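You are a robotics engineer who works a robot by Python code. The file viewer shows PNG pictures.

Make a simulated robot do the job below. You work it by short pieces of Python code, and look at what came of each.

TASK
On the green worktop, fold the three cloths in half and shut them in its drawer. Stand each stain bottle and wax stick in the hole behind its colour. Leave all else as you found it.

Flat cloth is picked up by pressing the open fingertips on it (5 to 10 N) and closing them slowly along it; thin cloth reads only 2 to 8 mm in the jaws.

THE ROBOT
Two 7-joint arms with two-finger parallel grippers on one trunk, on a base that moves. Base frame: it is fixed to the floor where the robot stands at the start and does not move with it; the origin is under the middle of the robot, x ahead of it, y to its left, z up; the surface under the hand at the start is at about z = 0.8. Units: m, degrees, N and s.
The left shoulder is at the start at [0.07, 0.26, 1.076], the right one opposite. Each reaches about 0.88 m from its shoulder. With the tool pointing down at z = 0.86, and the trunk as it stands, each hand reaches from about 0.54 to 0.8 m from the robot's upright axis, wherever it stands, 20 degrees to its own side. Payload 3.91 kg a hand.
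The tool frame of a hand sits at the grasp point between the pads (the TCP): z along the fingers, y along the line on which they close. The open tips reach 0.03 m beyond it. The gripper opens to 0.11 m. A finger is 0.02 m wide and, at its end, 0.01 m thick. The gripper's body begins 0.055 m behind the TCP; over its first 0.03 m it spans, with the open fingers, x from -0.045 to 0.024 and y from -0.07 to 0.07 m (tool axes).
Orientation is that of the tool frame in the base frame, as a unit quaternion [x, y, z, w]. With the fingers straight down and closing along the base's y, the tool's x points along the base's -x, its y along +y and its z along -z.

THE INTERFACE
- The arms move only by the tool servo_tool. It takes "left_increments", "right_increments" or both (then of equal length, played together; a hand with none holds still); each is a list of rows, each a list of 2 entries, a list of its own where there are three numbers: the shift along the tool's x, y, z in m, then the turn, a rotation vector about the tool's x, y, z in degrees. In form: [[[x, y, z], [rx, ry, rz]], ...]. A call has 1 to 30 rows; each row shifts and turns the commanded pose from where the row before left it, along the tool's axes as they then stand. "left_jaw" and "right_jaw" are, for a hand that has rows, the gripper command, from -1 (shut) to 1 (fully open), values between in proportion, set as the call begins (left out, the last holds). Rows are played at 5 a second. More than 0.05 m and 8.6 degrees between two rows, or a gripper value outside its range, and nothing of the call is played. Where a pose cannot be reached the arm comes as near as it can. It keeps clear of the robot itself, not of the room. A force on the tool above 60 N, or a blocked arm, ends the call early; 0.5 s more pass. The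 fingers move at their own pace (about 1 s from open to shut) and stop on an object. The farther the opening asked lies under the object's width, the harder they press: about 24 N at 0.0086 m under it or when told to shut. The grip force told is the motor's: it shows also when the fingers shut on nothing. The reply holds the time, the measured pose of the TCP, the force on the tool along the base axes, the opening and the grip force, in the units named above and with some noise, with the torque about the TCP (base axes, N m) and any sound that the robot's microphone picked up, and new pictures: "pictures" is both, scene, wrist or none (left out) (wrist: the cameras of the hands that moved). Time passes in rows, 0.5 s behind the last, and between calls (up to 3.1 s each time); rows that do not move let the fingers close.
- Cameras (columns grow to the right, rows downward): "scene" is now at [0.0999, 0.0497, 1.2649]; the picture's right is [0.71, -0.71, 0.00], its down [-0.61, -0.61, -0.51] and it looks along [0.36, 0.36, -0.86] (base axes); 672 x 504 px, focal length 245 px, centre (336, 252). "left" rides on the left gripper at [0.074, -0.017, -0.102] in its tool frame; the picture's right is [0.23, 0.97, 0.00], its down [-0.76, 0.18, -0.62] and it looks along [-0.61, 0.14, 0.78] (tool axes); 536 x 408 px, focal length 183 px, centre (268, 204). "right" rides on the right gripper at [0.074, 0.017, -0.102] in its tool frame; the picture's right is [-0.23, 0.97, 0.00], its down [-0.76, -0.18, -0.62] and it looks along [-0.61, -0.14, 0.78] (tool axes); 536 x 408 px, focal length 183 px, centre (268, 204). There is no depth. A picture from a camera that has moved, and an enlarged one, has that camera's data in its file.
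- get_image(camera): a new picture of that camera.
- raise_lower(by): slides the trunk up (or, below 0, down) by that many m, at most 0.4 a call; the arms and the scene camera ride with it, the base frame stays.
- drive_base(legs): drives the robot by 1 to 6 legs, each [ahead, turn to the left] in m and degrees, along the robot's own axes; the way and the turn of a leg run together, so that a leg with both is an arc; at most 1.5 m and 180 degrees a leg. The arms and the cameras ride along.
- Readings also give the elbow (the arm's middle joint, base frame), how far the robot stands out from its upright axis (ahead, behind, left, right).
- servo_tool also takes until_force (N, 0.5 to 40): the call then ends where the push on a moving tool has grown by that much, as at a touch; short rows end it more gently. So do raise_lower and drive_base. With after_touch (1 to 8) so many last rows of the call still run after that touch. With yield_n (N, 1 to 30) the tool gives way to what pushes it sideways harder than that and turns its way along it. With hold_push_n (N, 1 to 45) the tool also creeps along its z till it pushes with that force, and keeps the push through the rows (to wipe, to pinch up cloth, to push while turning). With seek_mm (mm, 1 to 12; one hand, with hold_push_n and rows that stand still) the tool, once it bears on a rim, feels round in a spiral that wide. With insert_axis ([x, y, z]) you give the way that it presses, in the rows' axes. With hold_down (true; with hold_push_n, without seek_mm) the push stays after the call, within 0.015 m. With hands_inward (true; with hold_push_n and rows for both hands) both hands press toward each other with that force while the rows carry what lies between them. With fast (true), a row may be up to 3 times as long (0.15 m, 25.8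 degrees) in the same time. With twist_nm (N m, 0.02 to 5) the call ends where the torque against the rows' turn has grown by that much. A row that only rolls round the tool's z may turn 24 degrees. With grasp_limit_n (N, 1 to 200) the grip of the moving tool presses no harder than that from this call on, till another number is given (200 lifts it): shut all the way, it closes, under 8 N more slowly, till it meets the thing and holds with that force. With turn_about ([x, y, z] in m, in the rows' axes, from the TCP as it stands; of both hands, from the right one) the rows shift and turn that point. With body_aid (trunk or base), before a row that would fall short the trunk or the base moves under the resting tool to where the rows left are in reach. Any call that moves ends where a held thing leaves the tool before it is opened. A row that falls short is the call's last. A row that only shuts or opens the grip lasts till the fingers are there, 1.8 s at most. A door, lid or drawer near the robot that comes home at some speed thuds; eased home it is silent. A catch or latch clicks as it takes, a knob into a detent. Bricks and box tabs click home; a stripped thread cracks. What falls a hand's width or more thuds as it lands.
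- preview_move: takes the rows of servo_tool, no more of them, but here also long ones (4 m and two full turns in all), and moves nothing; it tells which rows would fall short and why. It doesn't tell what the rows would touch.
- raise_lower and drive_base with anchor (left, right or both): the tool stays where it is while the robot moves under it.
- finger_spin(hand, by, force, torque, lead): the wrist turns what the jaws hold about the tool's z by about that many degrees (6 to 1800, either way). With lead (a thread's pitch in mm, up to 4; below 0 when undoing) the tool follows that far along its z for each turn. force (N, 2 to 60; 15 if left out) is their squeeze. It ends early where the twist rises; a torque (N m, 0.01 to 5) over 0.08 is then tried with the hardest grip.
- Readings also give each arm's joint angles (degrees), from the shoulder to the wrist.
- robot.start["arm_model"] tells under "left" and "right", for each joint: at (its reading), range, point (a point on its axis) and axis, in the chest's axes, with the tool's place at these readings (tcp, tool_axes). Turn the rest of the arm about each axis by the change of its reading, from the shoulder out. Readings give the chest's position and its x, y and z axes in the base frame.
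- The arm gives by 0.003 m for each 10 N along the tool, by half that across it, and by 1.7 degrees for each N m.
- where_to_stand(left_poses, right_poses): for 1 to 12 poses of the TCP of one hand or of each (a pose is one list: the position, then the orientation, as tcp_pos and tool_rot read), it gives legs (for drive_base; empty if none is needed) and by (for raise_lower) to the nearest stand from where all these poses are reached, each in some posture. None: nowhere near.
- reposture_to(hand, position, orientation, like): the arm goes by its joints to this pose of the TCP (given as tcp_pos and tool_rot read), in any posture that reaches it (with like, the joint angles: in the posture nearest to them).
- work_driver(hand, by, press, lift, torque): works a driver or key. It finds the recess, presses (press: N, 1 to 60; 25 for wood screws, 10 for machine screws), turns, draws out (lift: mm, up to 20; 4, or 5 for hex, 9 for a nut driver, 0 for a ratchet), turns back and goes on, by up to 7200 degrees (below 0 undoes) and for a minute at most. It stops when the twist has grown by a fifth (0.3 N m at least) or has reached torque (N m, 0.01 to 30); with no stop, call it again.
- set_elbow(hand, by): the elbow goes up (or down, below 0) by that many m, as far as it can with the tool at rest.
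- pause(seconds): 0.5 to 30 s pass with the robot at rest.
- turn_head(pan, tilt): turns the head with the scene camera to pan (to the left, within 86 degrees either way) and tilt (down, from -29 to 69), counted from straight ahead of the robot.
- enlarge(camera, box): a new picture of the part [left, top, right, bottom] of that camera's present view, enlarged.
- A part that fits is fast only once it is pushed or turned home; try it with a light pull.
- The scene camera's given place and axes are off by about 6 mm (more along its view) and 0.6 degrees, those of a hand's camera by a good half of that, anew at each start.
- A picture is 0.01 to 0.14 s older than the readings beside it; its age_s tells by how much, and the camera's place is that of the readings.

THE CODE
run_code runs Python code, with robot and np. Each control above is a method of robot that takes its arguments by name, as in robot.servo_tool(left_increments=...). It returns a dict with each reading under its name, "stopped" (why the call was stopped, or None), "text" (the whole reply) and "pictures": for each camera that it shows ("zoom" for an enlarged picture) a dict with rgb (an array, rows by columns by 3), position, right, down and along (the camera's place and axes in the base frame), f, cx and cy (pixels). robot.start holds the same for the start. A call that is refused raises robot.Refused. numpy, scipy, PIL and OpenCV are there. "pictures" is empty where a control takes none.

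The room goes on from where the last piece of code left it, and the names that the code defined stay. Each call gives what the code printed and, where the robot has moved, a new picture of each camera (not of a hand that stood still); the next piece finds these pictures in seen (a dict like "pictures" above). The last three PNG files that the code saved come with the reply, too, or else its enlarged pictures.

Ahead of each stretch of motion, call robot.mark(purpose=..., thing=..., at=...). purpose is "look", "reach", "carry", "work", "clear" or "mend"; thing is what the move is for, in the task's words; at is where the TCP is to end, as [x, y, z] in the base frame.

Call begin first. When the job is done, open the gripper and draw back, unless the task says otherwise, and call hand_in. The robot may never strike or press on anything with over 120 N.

Request:
begin()

```text
The code runs in /workdir/runs/start0.
time_s: 0.0
left_tcp_pos: [0.4286, 0.4578, 0.9625]
left_tool_rot: [0.0, 1.0, 0.0, 0.0]
left_force: [0.0, 0.0, 0.0]
left_wrist_torque: [0.0, 0.0, 0.0]
left_grip_width: 0.11
left_gripper_force: 0.0
left_joint angles: [-25.6, 130.4, 22.3, 114.7, -65.0, 28.2, 138.1]
left_elbow: [0.206, 0.541, 1.293]
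right_tcp_pos: [0.4513, 0.0721, 0.934]
right_tool_rot: [0.0, 1.0, 0.0, 0.0]
right_force: [0.0, 0.0, 0.0]
right_wrist_torque: [0.0, 0.0, 0.0]
right_grip_width: 0.11
right_gripper_force: 0.1
right_joint angles: [133.4, -15.3, -125.2, 94.4, -38.5, 38.1, -155.7]
right_elbow: [0.343, -0.136, 1.309]
trunk travel left (down, up): [-0.586, 0.354]
robot x, y, heading: [-0.002, -0.0012, -0.1]
stands out: [0.5, 0.28, 0.62, 0.33]
chest position: [0.0002, 0.0003, 1.0756]
chest axes: [[1.0, 0.0, -0.0001], [0.0, 1.0, -0.0003], [0.0001, 0.0003, 1.0]]
head pan, tilt: [44.9, 59.6]
at 0 s; pictures: scene, right, left
```

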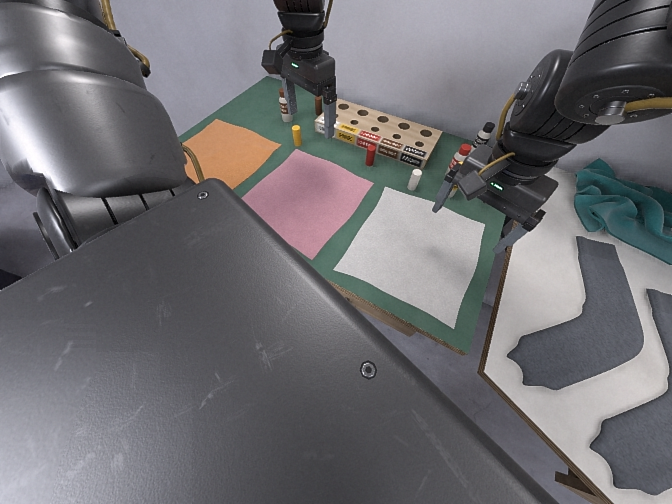

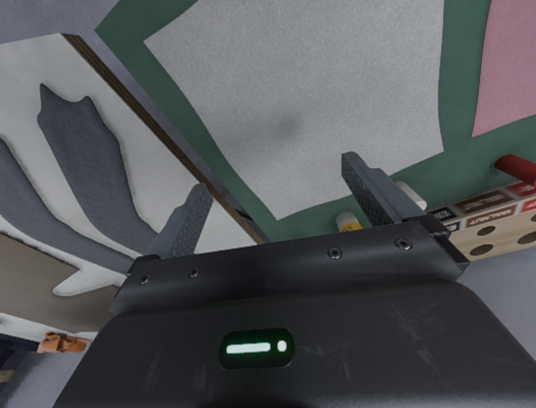

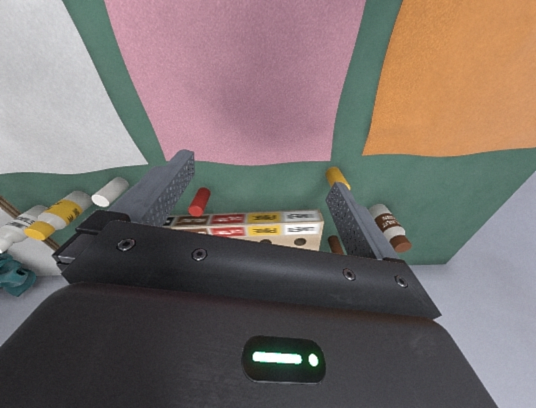

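```python
import json
print(robot.start.keys())
for k,v in robot.start.items():
    if k not in ('pictures','text'): print(k, v)
for k,v in robot.start['pictures'].items():
    print(k, {a:(b if a!='rgb' else b.shape) for a,b in v.items()})
print([m for m in dir(robot) if not m.startswith('_')])
r=robot.enlarge(camera='scene', box=[260,70,520,265])
print(r['text'])
```

```text
dict_keys(['stopped', 'text', 'time_s', 'left_tcp_pos', 'left_tool_rot', 'left_force', 'left_wrist_torque', 'left_grip_width', 'left_gripper_force', 'left_joint angles', 'left_elbow', 'right_tcp_pos', 'right_tool_rot', 'right_force', 'right_wrist_torque', 'right_grip_width', 'right_gripper_force', 'right_joint angles', 'right_elbow', 'trunk travel left (down, up)', 'robot x, y, heading', 'stands out', 'chest position', 'chest axes', 'head pan, tilt', 'pictures', 'arm_model'])
stopped None
time_s 0.0
left_tcp_pos [0.4286, 0.4578, 0.9625]
left_tool_rot [0.0, 1.0, 0.0, 0.0]
left_force [0.0, 0.0, 0.0]
left_wrist_torque [0.0, 0.0, 0.0]
left_grip_width 0.11
left_gripper_force 0.0
left_joint angles [-25.6, 130.4, 22.3, 114.7, -65.0, 28.2, 138.1]
left_elbow [0.206, 0.541, 1.293]
right_tcp_pos [0.4513, 0.0721, 0.934]
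right_tool_rot [0.0, 1.0, 0.0, 0.0]
right_force [0.0, 0.0, 0.0]
right_wrist_torque [0.0, 0.0, 0.0]
right_grip_width 0.11
right_gripper_force 0.1
right_joint angles [133.4, -15.3, -125.2, 94.4, -38.5, 38.1, -155.7]
right_elbow [0.343, -0.136, 1.309]
trunk travel left (down, up) [-0.586, 0.354]
robot x, y, heading [-0.002, -0.0012, -0.1]
stands out [0.5, 0.28, 0.62, 0.33]
chest position [0.0002, 0.0003, 1.0756]
chest axes [[1.0, 0.0, -0.0001], [0.0, 1.0, -0.0003], [0.0001, 0.0003, 1.0]]
head pan, tilt [44.9, 59.6]
arm_model {'left': {'at': [-25.61, 130.44, 22.26, 114.71, -65.04, 28.23, 138.09], 'range': [[-66.0, 170.0], [-23.0, 147.0], [-147.0, 147.0], [2.0, 144.0], [-84.0, 84.0], [-115.0, 115.0], [-172.0, 172.0]], 'point': [[0.0698, 0.1875, 0.0001], [0.0698, 0.2599, 0.0002], [0.1017, 0.3462, 0.0666], [0.2057, 0.5402, 0.2172], [0.401, 0.4328, 0.1456], [0.4283, 0.4573, 0.0773], [0.4283, 0.4573, 0.0223]], 'axis': [[0.0, -1.0, -0.0003], [0.9018, 0.0001, -0.4322], [-0.2803, -0.761, -0.5851], [0.0372, 0.6005, -0.7988], [-0.6556, -0.5886, -0.473], [-0.668, 0.7441, 0.0], [0.0, -0.0001, 1.0]], 'slides': [False, False, False, False, False, False, False], 'tcp': [0.4283, 0.4573, -0.1127], 'tool_axes': [[-1.0, -0.0001, 0.0], [-0.0001, 1.0, 0.0001], [0.0, 0.0001, -1.0]]}, 'right': {'at': [133.41, -15.32, -125.15, 94.39, -38.46, 38.12, -155.69], 'range': [[-66.0, 170.0], [-23.0, 147.0], [-147.0, 147.0], [2.0, 144.0], [-84.0, 84.0], [-115.0, 115.0], [-172.0, 172.0]], 'point': [[0.0698, -0.1881, 0.0], [0.0698, -0.2604, 0.0], [0.1494, -0.2305, 0.0753], [0.3424, -0.1361, 0.2333], [0.4074, 0.0518, 0.1096], [0.451, 0.0715, 0.0486], [0.451, 0.0715, -0.0064]], 'axis': [[0.0, -1.0, -0.0003], [0.6873, 0.0002, -0.7264], [0.7006, 0.264, 0.6629], [-0.6724, 0.5551, 0.4896], [0.7168, 0.3236, 0.6176],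 [-0.4119, 0.9112, 0.0006], [0.0, 0.0006, -1.0]], 'slides': [False, False, False, False, False, False, False], 'tcp': [0.451, 0.0716, -0.1414], 'tool_axes': [[-1.0, -0.0001, 0.0], [-0.0001, 1.0, 0.0006], [0.0, 0.0006, -1.0]]}}
scene {'position': array([0.0999, 0.0497, 1.2649]), 'right': array([ 7.055e-01, -7.088e-01,  1.000e-04]), 'down': array([-0.6117, -0.6089, -0.5051]), 'along': array([ 0.358 ,  0.3563, -0.8631]), 'f': 245.4, 'cx': 336.0, 'cy': 252.0, 'age_s': 0.018, 'rgb': (504, 672, 3)}
right {'position': array([0.3773, 0.0897, 1.0361]), 'right': array([0.2262, 0.9741, 0.0011]), 'down': array([ 0.762 , -0.1777,  0.6227]), 'along': array([ 0.6067, -0.1401, -0.7824]), 'f': 182.7, 'cx': 268.0, 'cy': 204.0, 'age_s': 0.023, 'rgb': (408, 536, 3)}
left {'position': array([0.3547, 0.4407, 1.0646]), 'right': array([-2.285e-01,  9.735e-01,  6.000e-04]), 'down': array([0.7618, 0.1785, 0.6228]), 'along': array([ 0.6062,  0.1428, -0.7824]), 'f': 182.7, 'cx': 268.0, 'cy': 204.0, 'age_s': 0.02, 'rgb': (408, 536, 3)}
['Refused', 'start']
2.58 times; it has an f, cx and cy of its own
at 0 s; pictures: 002_zoom.png
```

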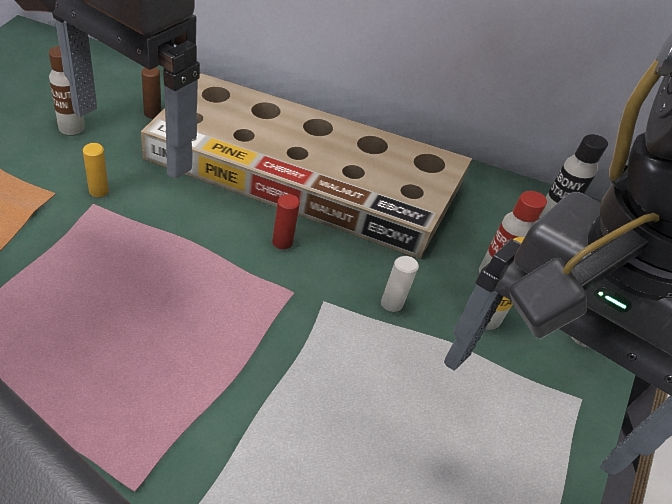

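```python
import cv2, os
from PIL import Image
def save(p,name,scale=1):
    im=Image.fromarray(p['rgb'] if isinstance(p,dict) else p)
    if scale!=1: im=im.resize((int(im.width*scale),int(im.height*scale)),Image.LANCZOS)
    im.save(name)
Z={}
def zoom(cam,box,name=None):
    r=robot.enlarge(camera=cam, box=box)
    p=r['pictures']['zoom']
    if name: Z[name]=p; save(p,name+'.png')
    return p
zoom('scene',[260,60,380,150],'a1')
zoom('scene',[400,105,540,210],'a2')
zoom('scene',[300,240,520,405],'a3')
print({a:(b if a!='rgb' else b.shape) for a,b in Z['a1'].items()})
```

```text
{'position': array([0.0999, 0.0497, 1.2649]), 'right': array([ 7.055e-01, -7.088e-01,  1.000e-04]), 'down': array([-0.6117, -0.6089, -0.5051]), 'along': array([ 0.358 ,  0.3563, -0.8631]), 'f': 1374.3, 'cx': 425.6, 'cy': 1075.2, 'age_s': 0.018, 'rgb': (504, 672, 3)}
at 0 s; pictures: a1.png, a2.png, a3.png
```

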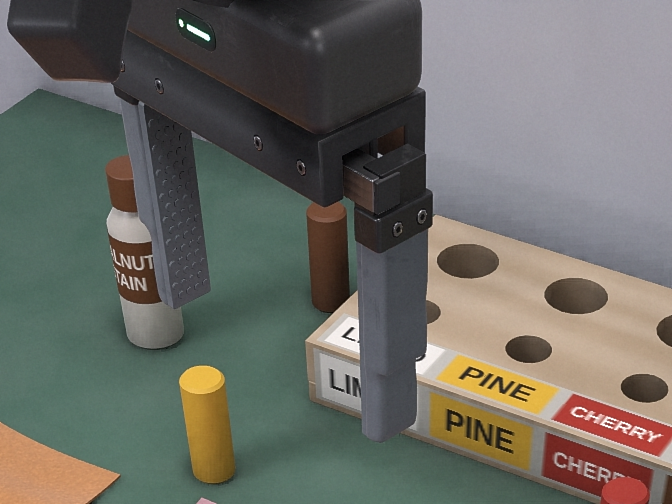

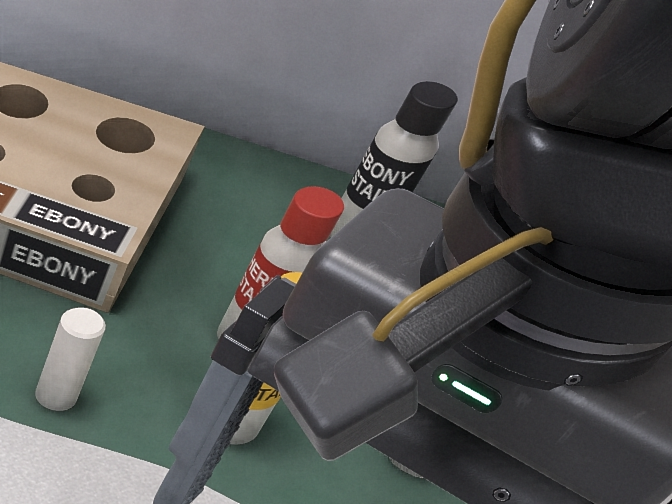

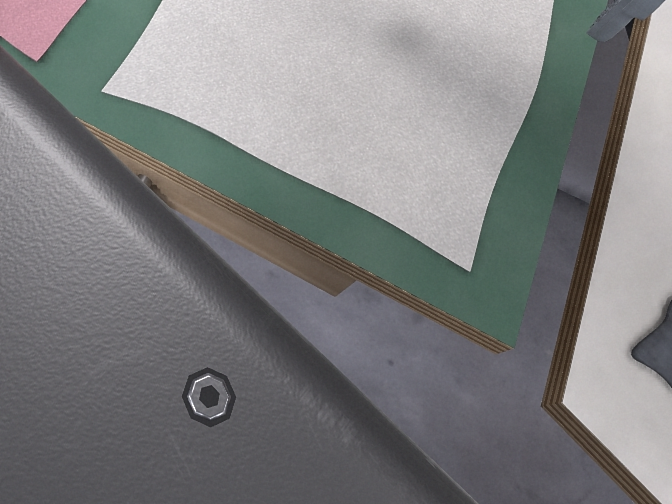

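```python
zoom('left',[0,150,200,302],'a4')
zoom('left',[280,130,480,282],'a5')
zoom('right',[320,130,536,294],'a6')
```

```text
at 0 s; pictures: a4.png, a5.png, a6.png
```

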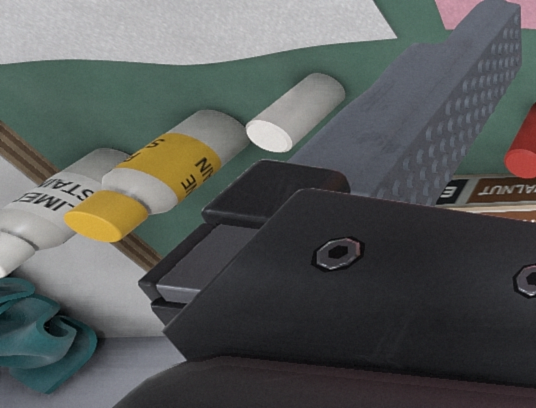

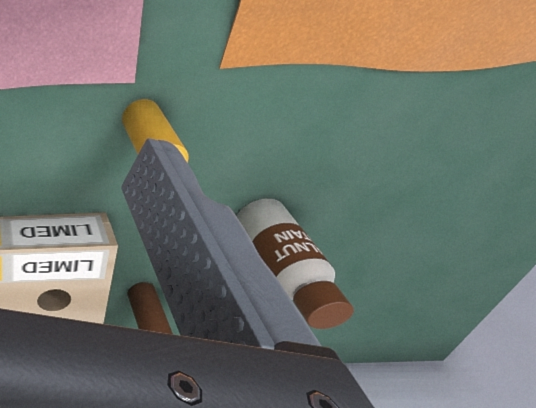

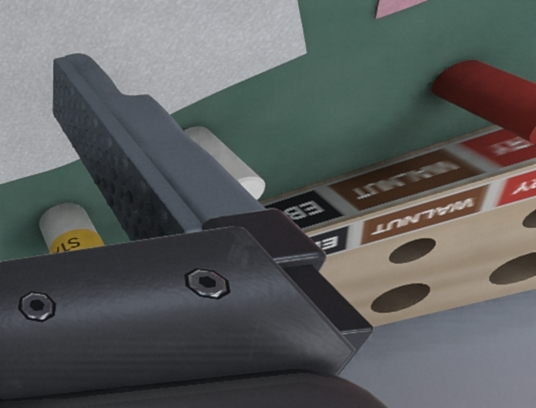

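```python
np.set_printoptions(precision=4,suppress=True,linewidth=160)
P0=robot.start['pictures']
def ray(p,uv):
    d=p['along']+p['right']*(uv[0]-p['cx'])/p['f']+p['down']*(uv[1]-p['cy'])/p['f']
    return np.array(p['position']),d/np.linalg.norm(d)
def onz(p,uv,z):
    o,d=ray(p,uv); return o+d*(z-o[2])/d[2]
def proj(p,X):
    v=np.array(X)-p['position']; 
    return np.array([p['cx']+p['f']*(v@p['right'])/(v@p['along']),p['cy']+p['f']*(v@p['down'])/(v@p['along'])])
def tri(*obs):
    A=np.zeros((3,3));b=np.zeros(3);R=[ray(p,uv) for p,uv in obs]
    for o,d in R:
        M=np.eye(3)-np.outer(d,d);A+=M;b+=M@o
    X=np.linalg.solve(A,b)
    return X,[round(float(np.linalg.norm(np.cross(X-o,d))),4) for o,d in R]
S,L,R=P0['scene'],P0['left'],P0['right']
print('white far-left',tri((S,(385.3,187)),(L,(148,164)),(R,(443,151.5))))
print('pink far-right',tri((S,(373.7,183.3)),(L,(165.5,161.5)),(R,(472,137))))
print('pink far-left',tri((S,(296,149.3)),(L,(330.5,160.7))))
print('orange far-right',tri((S,(281,144.7)),(L,(362.5,155.5))))
print('white far-right',tri((S,(485,224)),(R,(277,220))))
print('white near-right',tri((S,(454,328.5)),(R,(144,42))))
for n,uv in dict(wnl=(333.5,270),wnr=(454,328.5),wfl=(385.3,187),wfr=(485,224),pnr=(312.5,260),pfl=(296,149.3),pfr=(373.7,183.3),ofr=(281,144.7),ofl=(216,119),tnr=(468,353),tfl=(267,76),te=(326,279),t2=(177,137),t3=(504,230)).items():
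    print(n,onz(S,uv,0.8))
save(S,'s0.png',2)
```

```text
white far-left (array([0.5206, 0.2893, 0.805 ]), [0.0032, 0.0006, 0.0028])
pink far-right (array([0.508 , 0.3173, 0.8068]), [0.0028, 0.0014, 0.0018])
pink far-left (array([0.4513, 0.5613, 0.806 ]), [0.0001, 0.0001])
orange far-right (array([0.4307, 0.6015, 0.8109]), [0.0007, 0.0007])
white far-right (array([0.6479, 0.047 , 0.7489]), [0.0004, 0.0004])
white near-right (array([ 0.3362, -0.031 ,  0.7877]), [0.0009, 0.0009])
wnl [0.2579 0.2144 0.8   ]
wnr [ 0.3307 -0.0297  0.8   ]
wfl [0.5217 0.2889 0.8   ]
wfr [0.5941 0.0471 0.8   ]
pnr [0.2429 0.2634 0.8   ]
pfl [0.4559 0.568  0.8   ]
pfr [0.5107 0.3189 0.8   ]
ofr [0.4382 0.6153 0.8   ]
ofl [0.3717 0.8644 0.8   ]
tnr [ 0.3108 -0.0699  0.8   ]
tfl [0.6553 0.9707 0.8   ]
te [0.2325 0.2107 0.8   ]
t2 [0.2391 0.8667 0.8   ]
t3 [0.6092 0.0074 0.8   ]
at 0 s; pictures: s0.png
```

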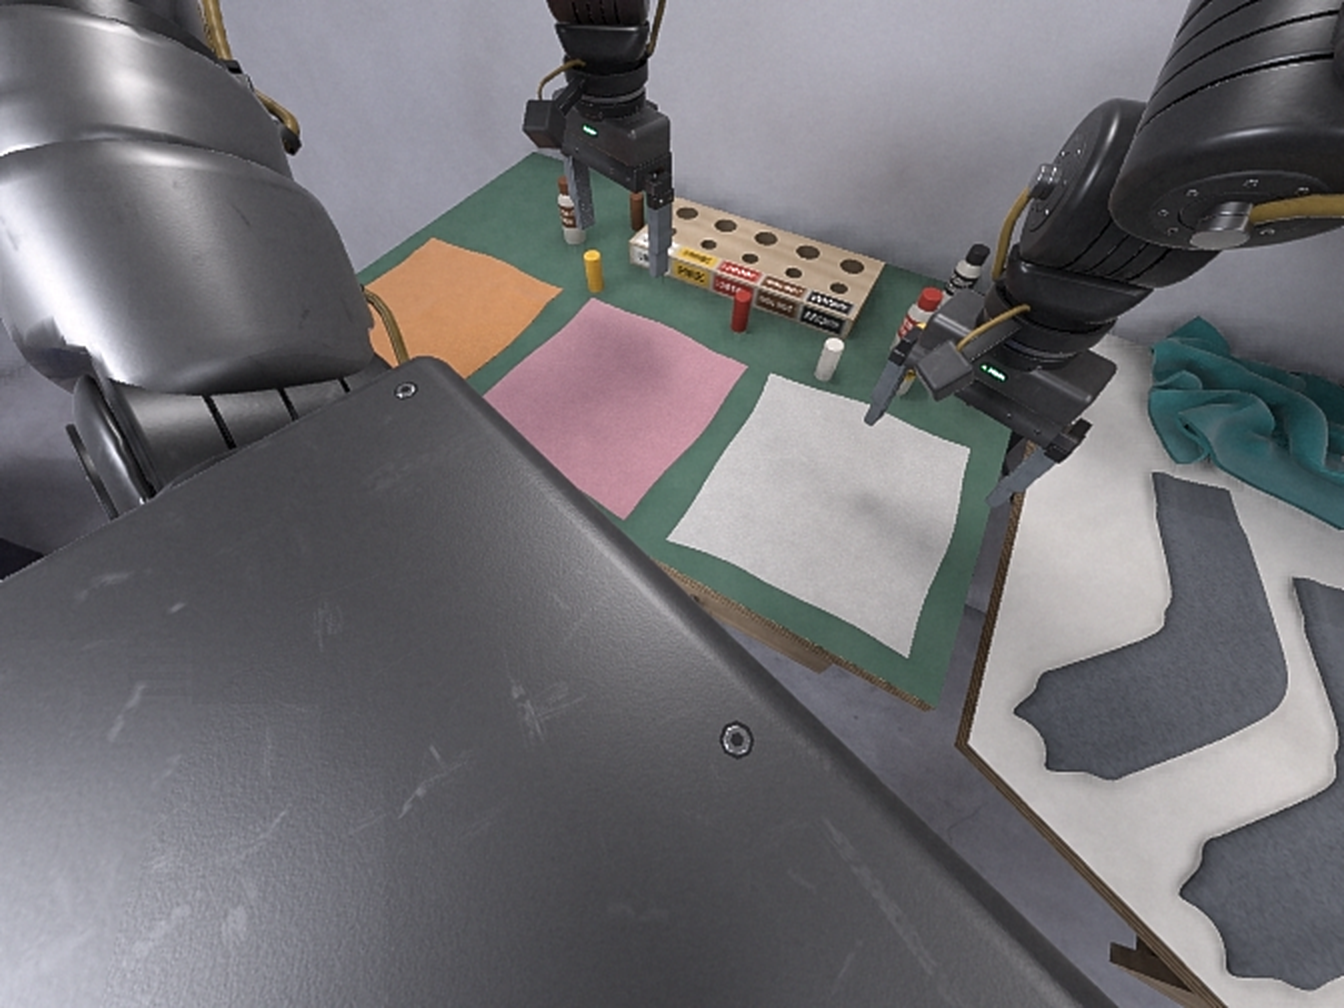

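```python
from scipy.spatial.transform import Rotation as Rot
from scipy.optimize import least_squares
AM=robot.start['arm_model']
def fk(hand,q,pts=False):
    m=AM[hand]; Rm=np.eye(3); t=np.zeros(3); P=[]
    for i in range(7):
        a=np.array(m['axis'][i]); a=a/np.linalg.norm(a); p=np.array(m['point'][i])
        P.append(Rm@p+t)
        Ri=Rot.from_rotvec(a*np.radians(q[i]-m['at'][i])).as_matrix()
        t=Rm@(p-Ri@p)+t; Rm=Rm@Ri
    pos=Rm@np.array(m['tcp'])+t; ori=Rm@np.array(m['tool_axes']).T
    return (pos,ori,P) if pts else (pos,ori)
def ik(hand,pos,ori,q0=None,margin=3,w=0.0005):
    m=AM[hand]; rg=np.array(m['range']); q0=np.array(m['at'] if q0 is None else q0,float)
    lo,hi=rg[:,0]+margin,rg[:,1]-margin
    q0=np.clip(q0,lo+.01,hi-.01)
    def f(q):
        p,o=fk(hand,q)
        return np.r_[(p-pos)*100,Rot.from_matrix(o@ori.T).as_rotvec()*20,w*(q-q0)]
    s=least_squares(f,q0,bounds=(lo,hi),max_nfev=60)
    p,o=fk(hand,s.x)
    return s.x,np.linalg.norm(p-pos),np.degrees(np.linalg.norm(Rot.from_matrix(o@ori.T).as_rotvec()))
for h in ('left','right'):
    p,o,P=fk(h,[0,0,0,0,0,0,0],True); print(h,p,o,np.array(P),sep='\n')
print(robot.where_to_stand(left_poses=[[0.43,0.46,0.83,0,1,0,0]],right_poses=[[0.45,0.07,0.83,0,1,0,0]])['text'])
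```

```text
left
[ 0.0699  0.2601 -0.8777]
[[-1.      0.     -0.    ]
 [ 0.      1.      0.0001]
 [ 0.      0.0001 -1.    ]]
[[ 0.0698  0.1875  0.0001]
 [ 0.0698  0.2599  0.0002]
 [ 0.0699  0.26   -0.1133]
 [ 0.1009  0.26   -0.3782]
 [ 0.0699  0.2601 -0.6102]
 [ 0.0699  0.2601 -0.6877]
 [ 0.0699  0.2601 -0.7427]]
right
[ 0.07   -0.2602 -0.8781]
[[-1.      0.0001  0.0002]
 [ 0.0001  1.      0.0003]
 [-0.0002  0.0003 -1.    ]]
[[ 0.0698 -0.1881  0.    ]
 [ 0.0698 -0.2604 -0.    ]
 [ 0.0698 -0.2605 -0.1136]
 [ 0.1009 -0.2604 -0.3785]
 [ 0.0699 -0.2603 -0.6106]
 [ 0.0699 -0.2603 -0.6881]
 [ 0.0699 -0.2602 -0.7431]]
legs: []
by: 0.0
at 0 s; pictures: scene
```

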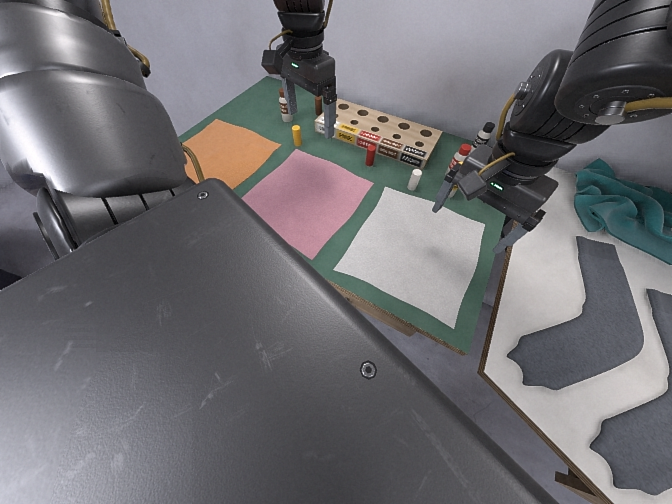

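```python
import time
def rotm(a,th):
    K=np.array([[0,-a[2],a[1]],[a[2],0,-a[0]],[-a[1],a[0],0]])
    return np.eye(3)+np.sin(th)*K+(1-np.cos(th))*K@K
MM={h:dict(ax=[np.array(a)/np.linalg.norm(a) for a in AM[h]['axis']],pt=[np.array(p) for p in AM[h]['point']],at=np.array(AM[h]['at']),rg=np.array(AM[h]['range']),tcp=np.array(AM[h]['tcp']),ta=np.array(AM[h]['tool_axes']).T) for h in ('left','right')}
def fkj(hand,q):
    m=MM[hand]; Rm=np.eye(3); t=np.zeros(3); P=[];A=[]
    for i in range(7):
        a=m['ax'][i];p=m['pt'][i]
        P.append(Rm@p+t);A.append(Rm@a)
        Ri=rotm(a,np.radians(q[i]-m['at'][i]))
        t=Rm@(p-Ri@p)+t; Rm=Rm@Ri
    pos=Rm@m['tcp']+t; ori=Rm@m['ta']
    P=np.array(P);A=np.array(A)
    J=np.vstack([np.cross(A,pos-P).T,A.T*0.2])
    return pos,ori,J,P
def ik2(hand,pos,ori,q0=None,margin=3,it=60):
    m=MM[hand]; lo,hi=m['rg'][:,0]+margin,m['rg'][:,1]-margin
    q=np.clip(np.array(m['at'] if q0 is None else q0,float),lo,hi)
    for k in range(it):
        p,o,J,P=fkj(hand,q)
        e=np.r_[pos-p,0.2*Rot.from_matrix(ori@o.T).as_rotvec()]
        if np.linalg.norm(e)<3e-4: break
        free=np.ones(7,bool)
        for _ in range(3):
            Jf=J*free
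            dq=np.degrees(Jf.T@np.linalg.solve(Jf@Jf.T+2e-4*np.eye(6),e))
            bad=((q<=lo+1e-6)&(dq<0))|((q>=hi-1e-6)&(dq>0))
            if not (bad&free).any(): break
            free&=~bad
        s=np.abs(dq).max()
        if s>15: dq*=15/s
        q=np.clip(q+dq,lo,hi)
    return q,np.linalg.norm(e),P
DOWN=np.array([[-1,0,0],[0,1,0],[0,0,-1.]]).T
def Rz(d): return Rot.from_euler('z',d,degrees=True).as_matrix()
seeds={'left':[MM['left']['at'],[60,60,-40,90,0,60,0],[120,20,-100,90,30,50,0]],'right':[MM['right']['at'],[60,60,40,90,0,60,0],[0,120,20,100,-60,30,0]]}
t0=time.time()
for dz in (-0.15,-0.25,-0.35,-0.45,-0.55):
    print('dz',dz,' cols y from .6 to -.3')
    for x in np.arange(0.8,0.19,-0.05):
        row=''
        for y in np.arange(0.6,-0.31,-0.1):
            ok=' . '
            for i,s in enumerate(seeds['left']):
                q,e,P=ik2('left',np.array([x,y,dz]),DOWN,s,it=40)
                if e<1e-3: ok=' %d '%i;break
            row+=ok
        print('%.2f'%x,row)
print(time.time()-t0)
```

```text
dz -0.15  cols y from .6 to -.3
0.80  .  .  .  .  .  .  .  .  .  . 
0.75  .  .  .  .  .  .  .  .  .  . 
0.70  .  .  .  .  .  .  .  .  .  . 
0.65  .  .  .  .  .  .  .  .  .  . 
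0.60  .  0  .  .  .  .  .  .  .  . 
0.55  0  0  0  .  .  .  .  .  .  . 
0.50  0  0  0  0  .  .  .  .  .  . 
0.45  0  0  0  0  .  .  .  .  .  . 
0.40  0  0  0  .  .  2  2  1  .  . 
0.35  0  0  0  .  .  2  2  1  .  . 
0.30  0  0  .  .  .  .  2  1  .  . 
0.25  0  0  .  .  .  .  1  1  .  . 
0.20  0  .  .  .  .  .  .  .  .  . 
dz -0.25  cols y from .6 to -.3
0.80  .  .  .  .  .  .  .  .  .  . 
0.75  .  .  .  .  .  .  .  .  .  . 
0.70  .  .  .  .  .  .  .  .  .  . 
0.65  .  .  .  .  .  .  .  .  .  . 
0.60  .  .  .  .  .  .  .  .  .  . 
0.55  0  0  0  .  .  .  .  .  .  . 
0.50  0  0  0  .  .  .  .  .  .  . 
0.45  0  0  0  0  .  2  2  2  .  . 
0.40  0  0  0  .  .  2  2  1  .  . 
0.35  0  0  0  .  .  2  2  1  .  . 
0.30  0  0  .  .  .  .  2  1  .  . 
0.25  0  0  .  .  .  .  1  .  .  . 
0.20  0  .  .  .  .  .  .  .  .  . 
dz -0.35  cols y from .6 to -.3
0.80  .  .  .  .  .  .  .  .  .  . 
0.75  .  .  .  .  .  .  .  .  .  . 
0.70  .  .  .  .  .  .  .  .  .  . 
0.65  .  .  .  .  .  .  .  .  .  . 
0.60  .  .  .  .  .  .  .  .  .  . 
0.55  .  .  .  .  .  .  .  .  .  . 
0.50  .  0  .  .  .  .  2  .  .  . 
0.45  0  0  0  .  .  2  2  2  .  . 
0.40  0  0  0  .  .  2  2  2  .  . 
0.35  0  0  0  .  2  2  2  1  .  . 
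0.30  0  0  0  .  .  2  2  1  .  . 
0.25  0  0  .  .  .  .  1  .  .  . 
0.20  0  0  .  .  .  .  .  .  .  . 
dz -0.45  cols y from .6 to -.3
0.80  .  .  .  .  .  .  .  .  .  . 
0.75  .  .  .  .  .  .  .  .  .  . 
0.70  .  .  .  .  .  .  .  .  .  . 
0.65  .  .  .  .  .  .  .  .  .  . 
0.60  .  .  .  .  .  .  .  .  .  . 
0.55  .  .  .  .  .  .  .  .  .  . 
0.50  .  .  .  .  .  .  .  .  .  . 
0.45  .  .  .  .  .  .  2  .  .  . 
0.40  .  .  .  .  .  2  2  .  .  . 
0.35  .  .  .  .  .  2  2  1  .  . 
0.30  .  .  .  .  2  2  2  1  .  . 
0.25  0  .  .  .  2  2  1  .  .  . 
0.20  0  0  .  .  .  2  1  .  .  . 
dz -0.55  cols y from .6 to -.3
0.80  .  .  .  .  .  .  .  .  .  . 
0.75  .  .  .  .  .  .  .  .  .  . 
0.70  .  .  .  .  .  .  .  .  .  . 
0.65  .  .  .  .  .  .  .  .  .  . 
0.60  .  .  .  .  .  .  .  .  .  . 
0.55  .  .  .  .  .  .  .  .  .  . 
0.50  .  .  .  .  .  .  .  .  .  . 
0.45  .  .  .  .  .  .  .  .  .  . 
0.40  .  .  .  .  .  .  .  .  .  . 
0.35  .  .  .  .  .  .  2  .  .  . 
0.30  .  .  .  .  .  2  2  .  .  . 
0.25  .  .  .  .  .  2  2  1  .  . 
0.20  0  0  0  .  .  2  1  1  .  . 
14.041692972183228
at 0 s; pictures: none, as the robot has not moved
```

```python
for h in ('left','right'):
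    print(h,np.round(fkj(h,np.zeros(7))[2][3:].T*5,2).tolist())
for s in (100,-100): print(fkj('left',[40,0,0,60,0,s,0])[:2])
```

```text
left [[0.0, -1.0, -0.0], [1.0, -0.0, 0.0], [-0.0, -0.0, 1.0], [-0.0, -1.0, -0.0], [1.0, 0.0, 0.0], [-0.0, -1.0, -0.0], [0.0, -0.0, 1.0]]
right [[0.0, -1.0, -0.0], [-1.0, -0.0, -0.0], [0.0, 0.0, -1.0], [-0.0, -1.0, -0.0], [-1.0, -0.0, -0.0], [0.0, -1.0, -0.0], [0.0, 0.0, -1.0]]
(array([ 0.582 ,  0.2599, -0.0679]), array([[ 0.9397,  0.    , -0.342 ],
       [-0.0002,  1.    , -0.0003],
       [ 0.342 ,  0.0003,  0.9397]]))
(array([ 0.647 ,  0.26  , -0.4364]), array([[-1.    ,  0.0001, -0.    ],
       [ 0.    ,  1.    ,  0.0002],
       [ 0.    ,  0.0002, -1.    ]]))
at 0 s; pictures: none, as the robot has not moved
```

```python
seeds={'left':[[20,10,0,80,0,-100,0],MM['left']['at'],[120,20,-100,90,30,50,0]],'right':[[20,10,0,80,0,-100,0],[-25.6,130.4,22.3,114.7,-65,28.2,138.1],MM['right']['at']]}
t0=time.time()
for dz in (-0.15,-0.25,-0.35,-0.45,-0.55):
    print('dz',dz,' cols y from .6 to -.3')
    for x in np.arange(0.8,0.19,-0.05):
        row=''
        for y in np.arange(0.6,-0.31,-0.1):
            ok=''
            for i,s in enumerate(seeds['left']):
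                q,e,P=ik2('left',np.array([x,y,dz]),DOWN,s,it=40)
                ok+=('DUX'[i] if e<1e-3 else '.')
            row+=ok+' '
        print('%.2f'%x,row)
print(time.time()-t0)
```

```text
dz -0.15  cols y from .6 to -.3
0.80 ... ... ... ... ... ... ... ... ... ... 
0.75 ... ... ... D.. D.. ... ... ... ... ... 
0.70 ... D.. D.. D.. D.. D.. ... ... ... ... 
0.65 D.. ... ... ... ... ... ... ... ... ... 
0.60 D.. .U. ... ... ... ... ... ... ... ... 
0.55 .U. .U. .U. ... ... ... ... ... ... ... 
0.50 .U. .U. .U. .U. ... ... ... ... ... ... 
0.45 .U. .U. .U. .U. ... ... ... ... ... ... 
0.40 .U. .U. .U. ... ... ..X ..X ..X ... ... 
0.35 .U. .U. .U. ... ... ..X ..X ..X ... ... 
0.30 .U. .U. ... ... ... ... ..X ..X ... ... 
0.25 .U. .U. ... ... ... ... ..X ..X ... ... 
0.20 .U. ... ... ... ... ... ... ... ... ... 
dz -0.25  cols y from .6 to -.3
0.80 ... ... ... ... ... ... ... ... ... ... 
0.75 ... ... ... D.. D.. ... ... ... ... ... 
0.70 ... D.. ... ... ... D.. D.. ... ... ... 
0.65 D.. ... ... ... ... ... ... ... ... ... 
0.60 ... ... ... ... ... ... ... ... ... ... 
0.55 .U. .U. .U. ... ... ... ... ... ... ... 
0.50 .U. .U. .U. ... ... ... ... ... ... ... 
0.45 .U. .U. .U. .U. ... ..X ..X ..X ... ... 
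0.40 .U. .U. .U. ... ... ..X ..X ..X ... ... 
0.35 .U. .U. .U. ... ... ..X ..X ..X ... ... 
0.30 .U. .U. ... ... ... ... ..X ..X ... ... 
0.25 .U. .U. ... ... ... ... ..X ... ... ... 
0.20 .U. ... ... ... ... ... ... ... ... ... 
dz -0.35  cols y from .6 to -.3
0.80 ... ... ... ... ... ... ... ... ... ... 
0.75 ... ... ... ... ... ... ... ... ... ... 
0.70 ... ... D.. D.. D.. D.. ... ... ... ... 
0.65 D.. D.. D.. ... ... D.. D.. ... ... ... 
0.60 D.. ... ... ... ... ... D.. ... ... ... 
0.55 D.. ... ... ... ... ... ... ... ... ... 
0.50 ... .U. ... ... ... ... ..X ... ... ... 
0.45 .U. .U. .U. ... ... ..X ..X ..X ... ... 
0.40 .U. .U. .U. ... ... ..X ..X ..X ... ... 
0.35 .U. .U. .U. ... ..X ..X ..X ..X ... ... 
0.30 .U. .U. .U. ... ... ..X ..X ..X ... ... 
0.25 .U. .U. ... ... ... ... ..X ... ... ... 
0.20 .U. .U. ... ... ... ... ... ... ... ... 
dz -0.45  cols y from .6 to -.3
0.80 ... ... ... ... ... ... ... ... ... ... 
0.75 ... ... ... ... ... ... ... ... ... ... 
0.70 ... ... ... D.. D.. ... ... ... ... ... 
0.65 ... D.. D.. D.. D.. D.. D.. ... ... ... 
0.60 D.. D.. D.. D.. D.. D.. D.. ... ... ... 
0.55 D.. D.. D.. D.. D.. D.. D.. ... ... ... 
0.50 D.. D.. D.. ... ... D.. D.. ... ... ... 
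0.45 D.. D.. ... ... ... ... D.X D.. ... ... 
0.40 D.. ... ... ... ... ..X ..X D.. ... ... 
0.35 ... ... ... ... ... ..X ..X D.X ... ... 
0.30 ... ... ... ... ..X ..X ..X ..X ... ... 
0.25 .U. ... ... ... ..X ..X ..X ... ... ... 
0.20 .U. .U. ... ... D.. ..X ..X ... ... ... 
dz -0.55  cols y from .6 to -.3
0.80 ... ... ... ... ... ... ... ... ... ... 
0.75 ... ... ... ... ... ... ... ... ... ... 
0.70 ... ... ... ... ... ... ... ... ... ... 
0.65 ... ... ... D.. D.. ... ... ... ... ... 
0.60 ... D.. D.. D.. D.. D.. D.. ... ... ... 
0.55 D.. D.. D.. D.. D.. D.. D.. ... ... ... 
0.50 D.. D.. D.. D.. D.. D.. D.. ... ... ... 
0.45 D.. D.. D.. D.. D.. D.. D.. D.. ... ... 
0.40 D.. D.. D.. D.. D.. D.. D.. D.. ... ... 
0.35 D.. D.. D.. D.. D.. D.. D.X D.. ... ... 
0.30 D.. D.. D.. D.. D.. D.X D.X D.. ... ... 
0.25 D.. D.. D.. D.. D.. D.X D.X D.X ... ... 
0.20 DU. DU. DU. D.. D.. D.X D.X D.X ... ... 
14.287654399871826
at 0 s; pictures: none, as the robot has not moved
```

```python
robot.mark(purpose='look',thing='the green worktop and the floor round it',at=[0.43,0.46,1.22])
r=robot.raise_lower(by=0.26)
print(r['text'])
S1=robot.get_image(camera='scene')['pictures']['scene']; save(S1,'s1.png',2)
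zoom('scene',[280,90,520,270],'b1')
L1=robot.get_image(camera='left')['pictures']['left']; R1=robot.get_image(camera='right')['pictures']['right']
```

```text
time_s: 3.7
left_tcp_pos: [0.4287, 0.4584, 1.2214]
left_tool_rot: [0.0, 1.0, -0.001, -0.001]
left_force: [0.0, 0.0, 0.1]
left_wrist_torque: [0.0, 0.01, 0.0]
left_grip_width: 0.11
left_gripper_force: 0.1
left_joint angles: [-25.5, 130.5, 22.1, 114.7, -64.9, 28.3, 138.0]
left_elbow: [0.206, 0.54, 1.552]
right_tcp_pos: [0.4518, 0.0725, 1.193]
right_tool_rot: [0.0, 1.0, 0.0, 0.0]
right_force: [-0.1, 0.0, 0.1]
right_wrist_torque: [0.0, -0.01, -0.01]
right_grip_width: 0.11
right_gripper_force: 0.1
right_joint angles: [133.4, -15.4, -125.3, 94.3, -38.3, 38.2, -155.7]
right_elbow: [0.342, -0.135, 1.568]
trunk travel left (down, up): [-0.846, 0.094]
robot x, y, heading: [-0.002, -0.0012, -0.1]
stands out: [0.5, 0.28, 0.62, 0.33]
chest position: [0.0005, 0.0005, 1.3349]
chest axes: [[1.0, 0.0, -0.0004], [0.0, 1.0, -0.0004], [0.0004, 0.0004, 1.0]]
head pan, tilt: [44.9, 59.6]
at 4 s; pictures: scene, right, left, s1.png, b1.png
```

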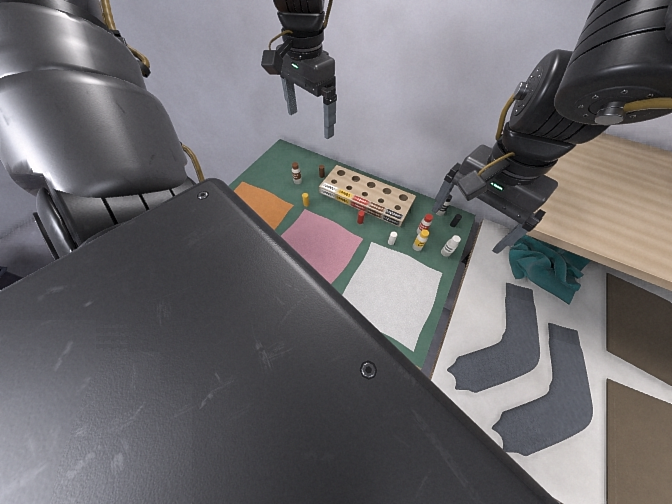

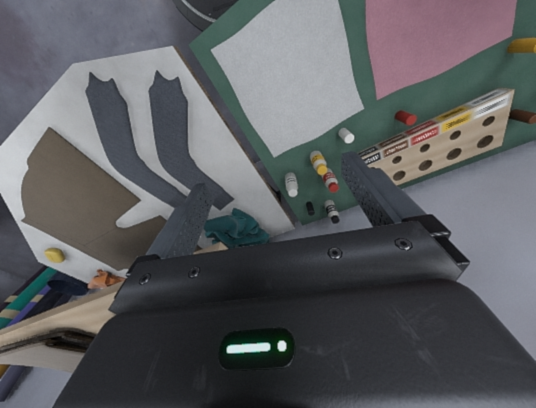

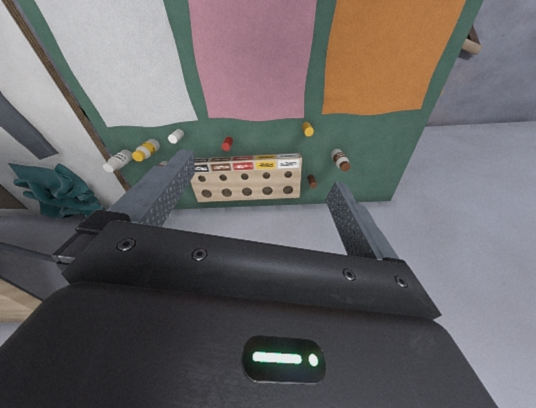

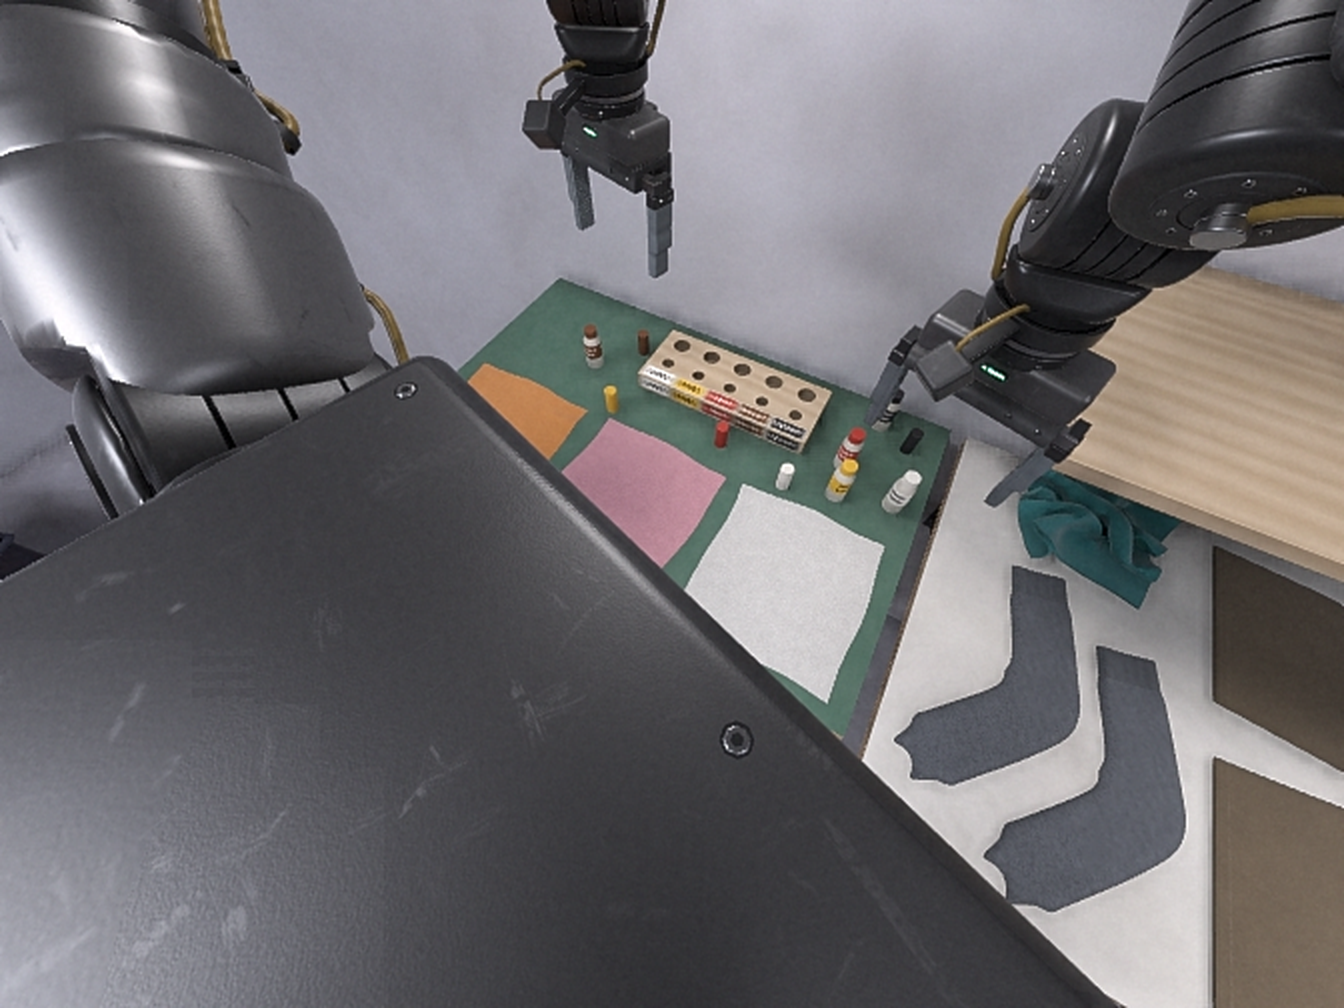

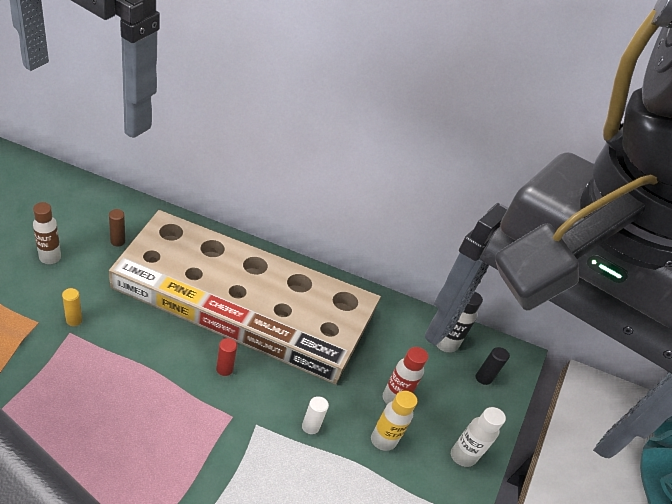

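```python
zoom('left',[80,100,240,222],'bL1')
zoom('left',[220,100,380,222],'bL2')
zoom('right',[255,110,415,232],'bR1')
```

```text
at 4 s; pictures: bL1.png, bL2.png, bR1.png
```

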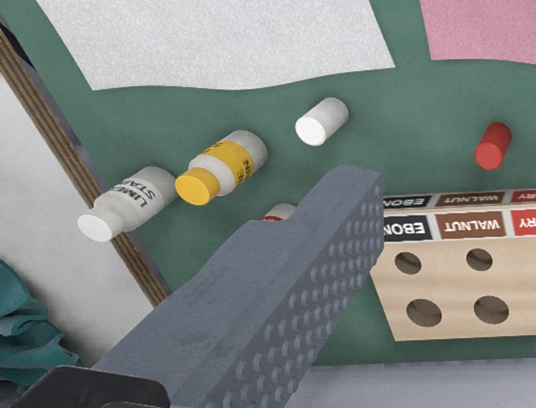

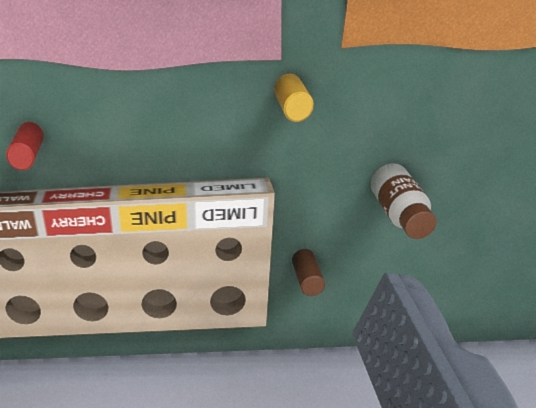

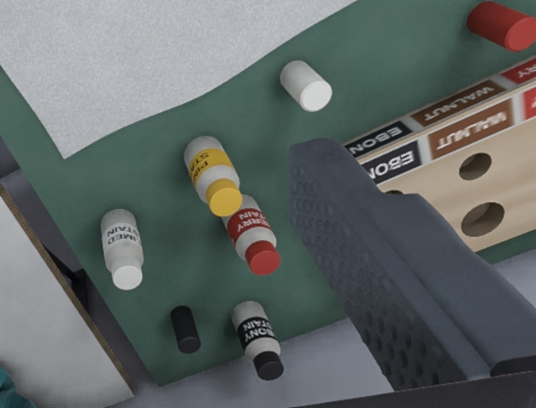

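```python
zoom('right',[376,20,536,142],'bR2')
zoom('scene',[275,145,387,229],'bS1')
zoom('scene',[370,180,482,264],'bS2')
```

```text
at 4 s; pictures: bR2.png, bS1.png, bS2.png
```

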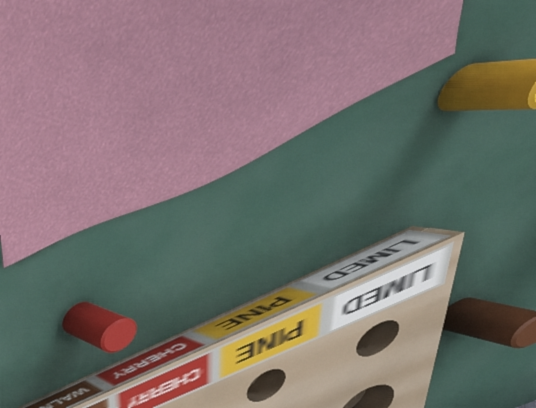

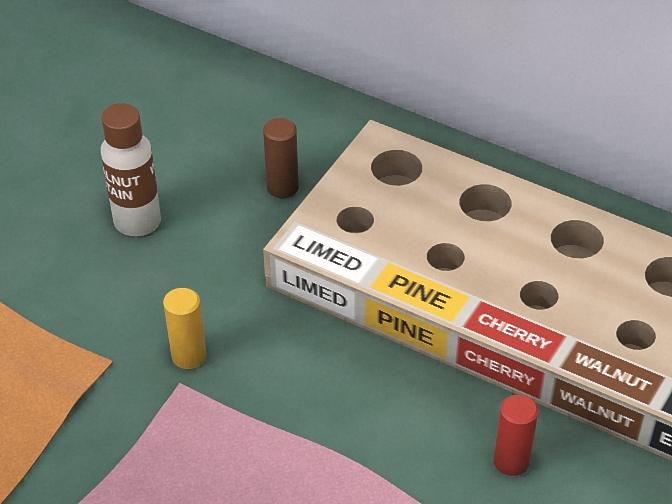

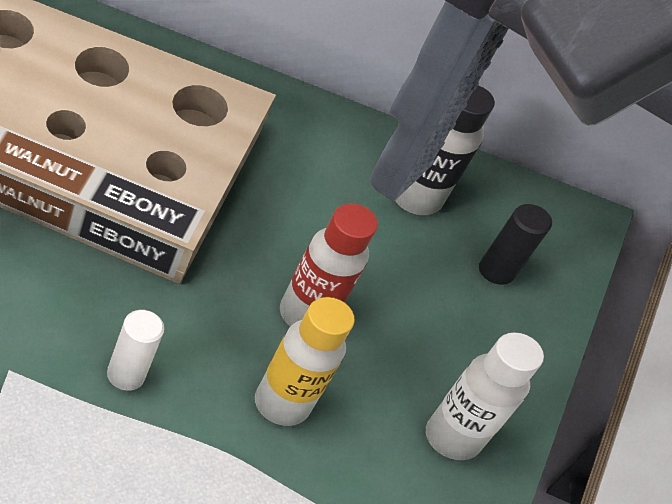

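```python
OB={
's_pine':[('bS1',(182,301)),('bL2',(298,106)),('a1',(202.5,378.5))],
's_walnut':[('bS1',(280,129)),('bL2',(312,285.5)),('a1',(327,213))],
's_cherry':[('bS1',(519.5,408)),('bL2',(21,156)),('bL1',(489,156)),('bR2',(119,334))],
's_limed':[('bS2',(144,326)),('bL1',(310.5,131)),('bR1',(316,96)),('a2',(83,324)),('a4',(269,136.5))],
's_ebony':[('bS2',(533,219)),('bR1',(189,344))],
'b_walnut':[('bS1',(121,116)),('bL2',(420.5,225))],
'b_cherry':[('bS2',(355.5,222)),('bR1',(264,261.5)),('a2',(318,205))],
'b_pine':[('bS2',(331,316)),('bR1',(226,201)),('bL1',(193,190.5))],
'b_limed':[('bS2',(520,353)),('bR1',(127.5,277)),('bL1',(95,228))],
'b_ebony':[('bR1',(270,369.5)),('a2',(434,97))],
'H0':[('bS1',(396.5,167.5)),('bL2',(228,300.5)),('a1',(467.5,261))],
'H1':[('bS1',(485,202)),('bL2',(159,304)),('a1',(575.5,296))],
'H2':[('bS1',(577,239)),('bL2',(90.5,306.5))],
'H3':[('bS2',(102,66.5)),('bL2',(23,310)),('bL1',(491,310)),('bR1',(482.5,219))],
'H4':[('bS2',(200,105)),('bL1',(424,313)),('a2',(125,135))],
'h0':[('bS1',(355,219.5)),('bL2',(229,249)),('bR2',(378,338))],
'h1':[('bS1',(445.5,256.5)),('bL2',(155.5,252.5)),('bR2',(266,385)),('a1',(528,349))],
'h2':[('bS1',(539,295)),('bL2',(83,256)),('a1',(644.5,387.5))],
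'h3':[('bS1',(635.5,334.5)),('bS2',(65.5,125)),('bL1',(479.5,259.5)),('bR1',(475,166))],
'h4':[('bS2',(166,166)),('bL1',(408,263)),('a2',(93,187.5))],
'pfl':[('bS1',(179,383.5)),('bL2',(281.5,60)),('bR2',(455,53))],
'ofr':[('bS1',(112,361.5)),('bL2',(342,47)),('a1',(120,475)),('a5',(220,68))],
'wfl':[('bS2',(8,371)),('bL1',(395.5,67)),('a4',(397,38)),('a6',(306,53))],
'tfr':[('bS2',(633,210)),('bR1',(160,385))],
}
th=np.radians(15.5)
U=np.array([np.cos(th),np.sin(th),0]);V=np.array([-np.sin(th),np.cos(th),0])
def T(X): return np.array([X@U,X@V,X[2]])
X0={}
for k,o in OB.items():
    X,e=tri(*[(Z[n],uv) for n,uv in o]); X0[k]=X
    print(k,X,T(X),e)
# shelf edge: planes from two cameras
def plane(p,a,b):
    o,d1=ray(p,a);_,d2=ray(p,b);n=np.cross(d1,d2);return n/np.linalg.norm(n),o
n1,o1=plane(S1,(530,232),(672,287))
for uv in [(120,286),(60,308),(0,330),(200,252)]:
    o,d=ray(R1,uv); print(uv,o+d*((o1-o)@n1)/(d@n1))
save(R1,'r1.png',2)
```

```text
s_pine [0.4691 0.5724 0.8583] [0.605  0.4262 0.8583] [0.0016, 0.0003, 0.0015]
s_walnut [0.617  0.643  0.8549] [0.7664 0.4548 0.8549] [0.001, 0.0009, 0.0019]
s_cherry [0.5541 0.3762 0.8567] [0.6345 0.2144 0.8567] [0.0034, 0.0006, 0.0007, 0.0027]
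s_limed [0.5667 0.241  0.853 ] [0.6105 0.0808 0.853 ] [0.0043, 0.0011, 0.0058, 0.0033, 0.0014]
s_ebony [0.8734 0.1426 0.7602] [ 0.8797 -0.096   0.7602] [0.0061, 0.0061]
b_walnut [0.5225 0.6864 0.8959] [0.687  0.5218 0.8959] [0.0001, 0.0001]
b_cherry [0.6783 0.193  0.887 ] [0.7052 0.0047 0.887 ] [0.0039, 0.0072, 0.004]
b_pine [0.6157 0.1676 0.8899] [ 0.6381 -0.0031  0.8899] [0.0059, 0.0052, 0.0021]
b_limed [0.6677 0.0859 0.8881] [ 0.6664 -0.0956  0.8881] [0.007, 0.0066, 0.0024]
b_ebony [0.8051 0.1983 0.8857] [ 0.8289 -0.024   0.8857] [0.0067, 0.0067]
H0 [0.6615 0.5786 0.836 ] [0.7921 0.3808 0.836 ] [0.0013, 0.001, 0.002]
H1 [0.6808 0.5155 0.8347] [0.7938 0.3148 0.8347] [0.0016, 0.0005, 0.0018]
H2 [0.6997 0.4523 0.8318] [0.7952 0.2489 0.8318] [0.001, 0.001]
H3 [0.7126 0.3889 0.8403] [0.7906 0.1844 0.8403] [0.0051, 0.0011, 0.001, 0.0037]
H4 [0.7376 0.3241 0.8314] [0.7974 0.1152 0.8314] [0.0026, 0.0012, 0.0016]
h0 [0.6032 0.5616 0.8428] [0.7313 0.38   0.8428] [0.0026, 0.0006, 0.002]
h1 [0.6232 0.4989 0.8399] [0.7338 0.3142 0.8399] [0.0023, 0.0007, 0.0038, 0.0028]
h2 [0.6447 0.436  0.8347] [0.7378 0.2479 0.8347] [0.002, 0.0006, 0.0018]
h3 [0.6597 0.3732 0.8377] [0.7355 0.1834 0.8377] [0.003, 0.0033, 0.0018, 0.005]
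h4 [0.6826 0.3085 0.8322] [0.7402 0.1149 0.8322] [0.0028, 0.0013, 0.0016]
pfl [0.4504 0.5622 0.8086] [0.5842 0.4214 0.8086] [0.0028, 0.0014, 0.0022]
ofr [0.4314 0.6035 0.8084] [0.577  0.4662 0.8084] [0.0023, 0.0006, 0.001, 0.0014]
wfl [0.5194 0.2902 0.8056] [0.578  0.1409 0.8056] [0.005, 0.0015, 0.0013, 0.0024]
tfr [1.2832 0.1162 0.4265] [ 1.2676 -0.2309  0.4265] [0.0045, 0.0045]
(120, 286) [ 0.7354 -0.3807  1.0603]
(60, 308) [ 0.8283 -0.6859  1.0491]
(0, 330) [ 0.9772 -1.175   1.031 ]
(200, 252) [ 0.5649 -0.0519  1.135 ]
at 4 s; pictures: r1.png
```

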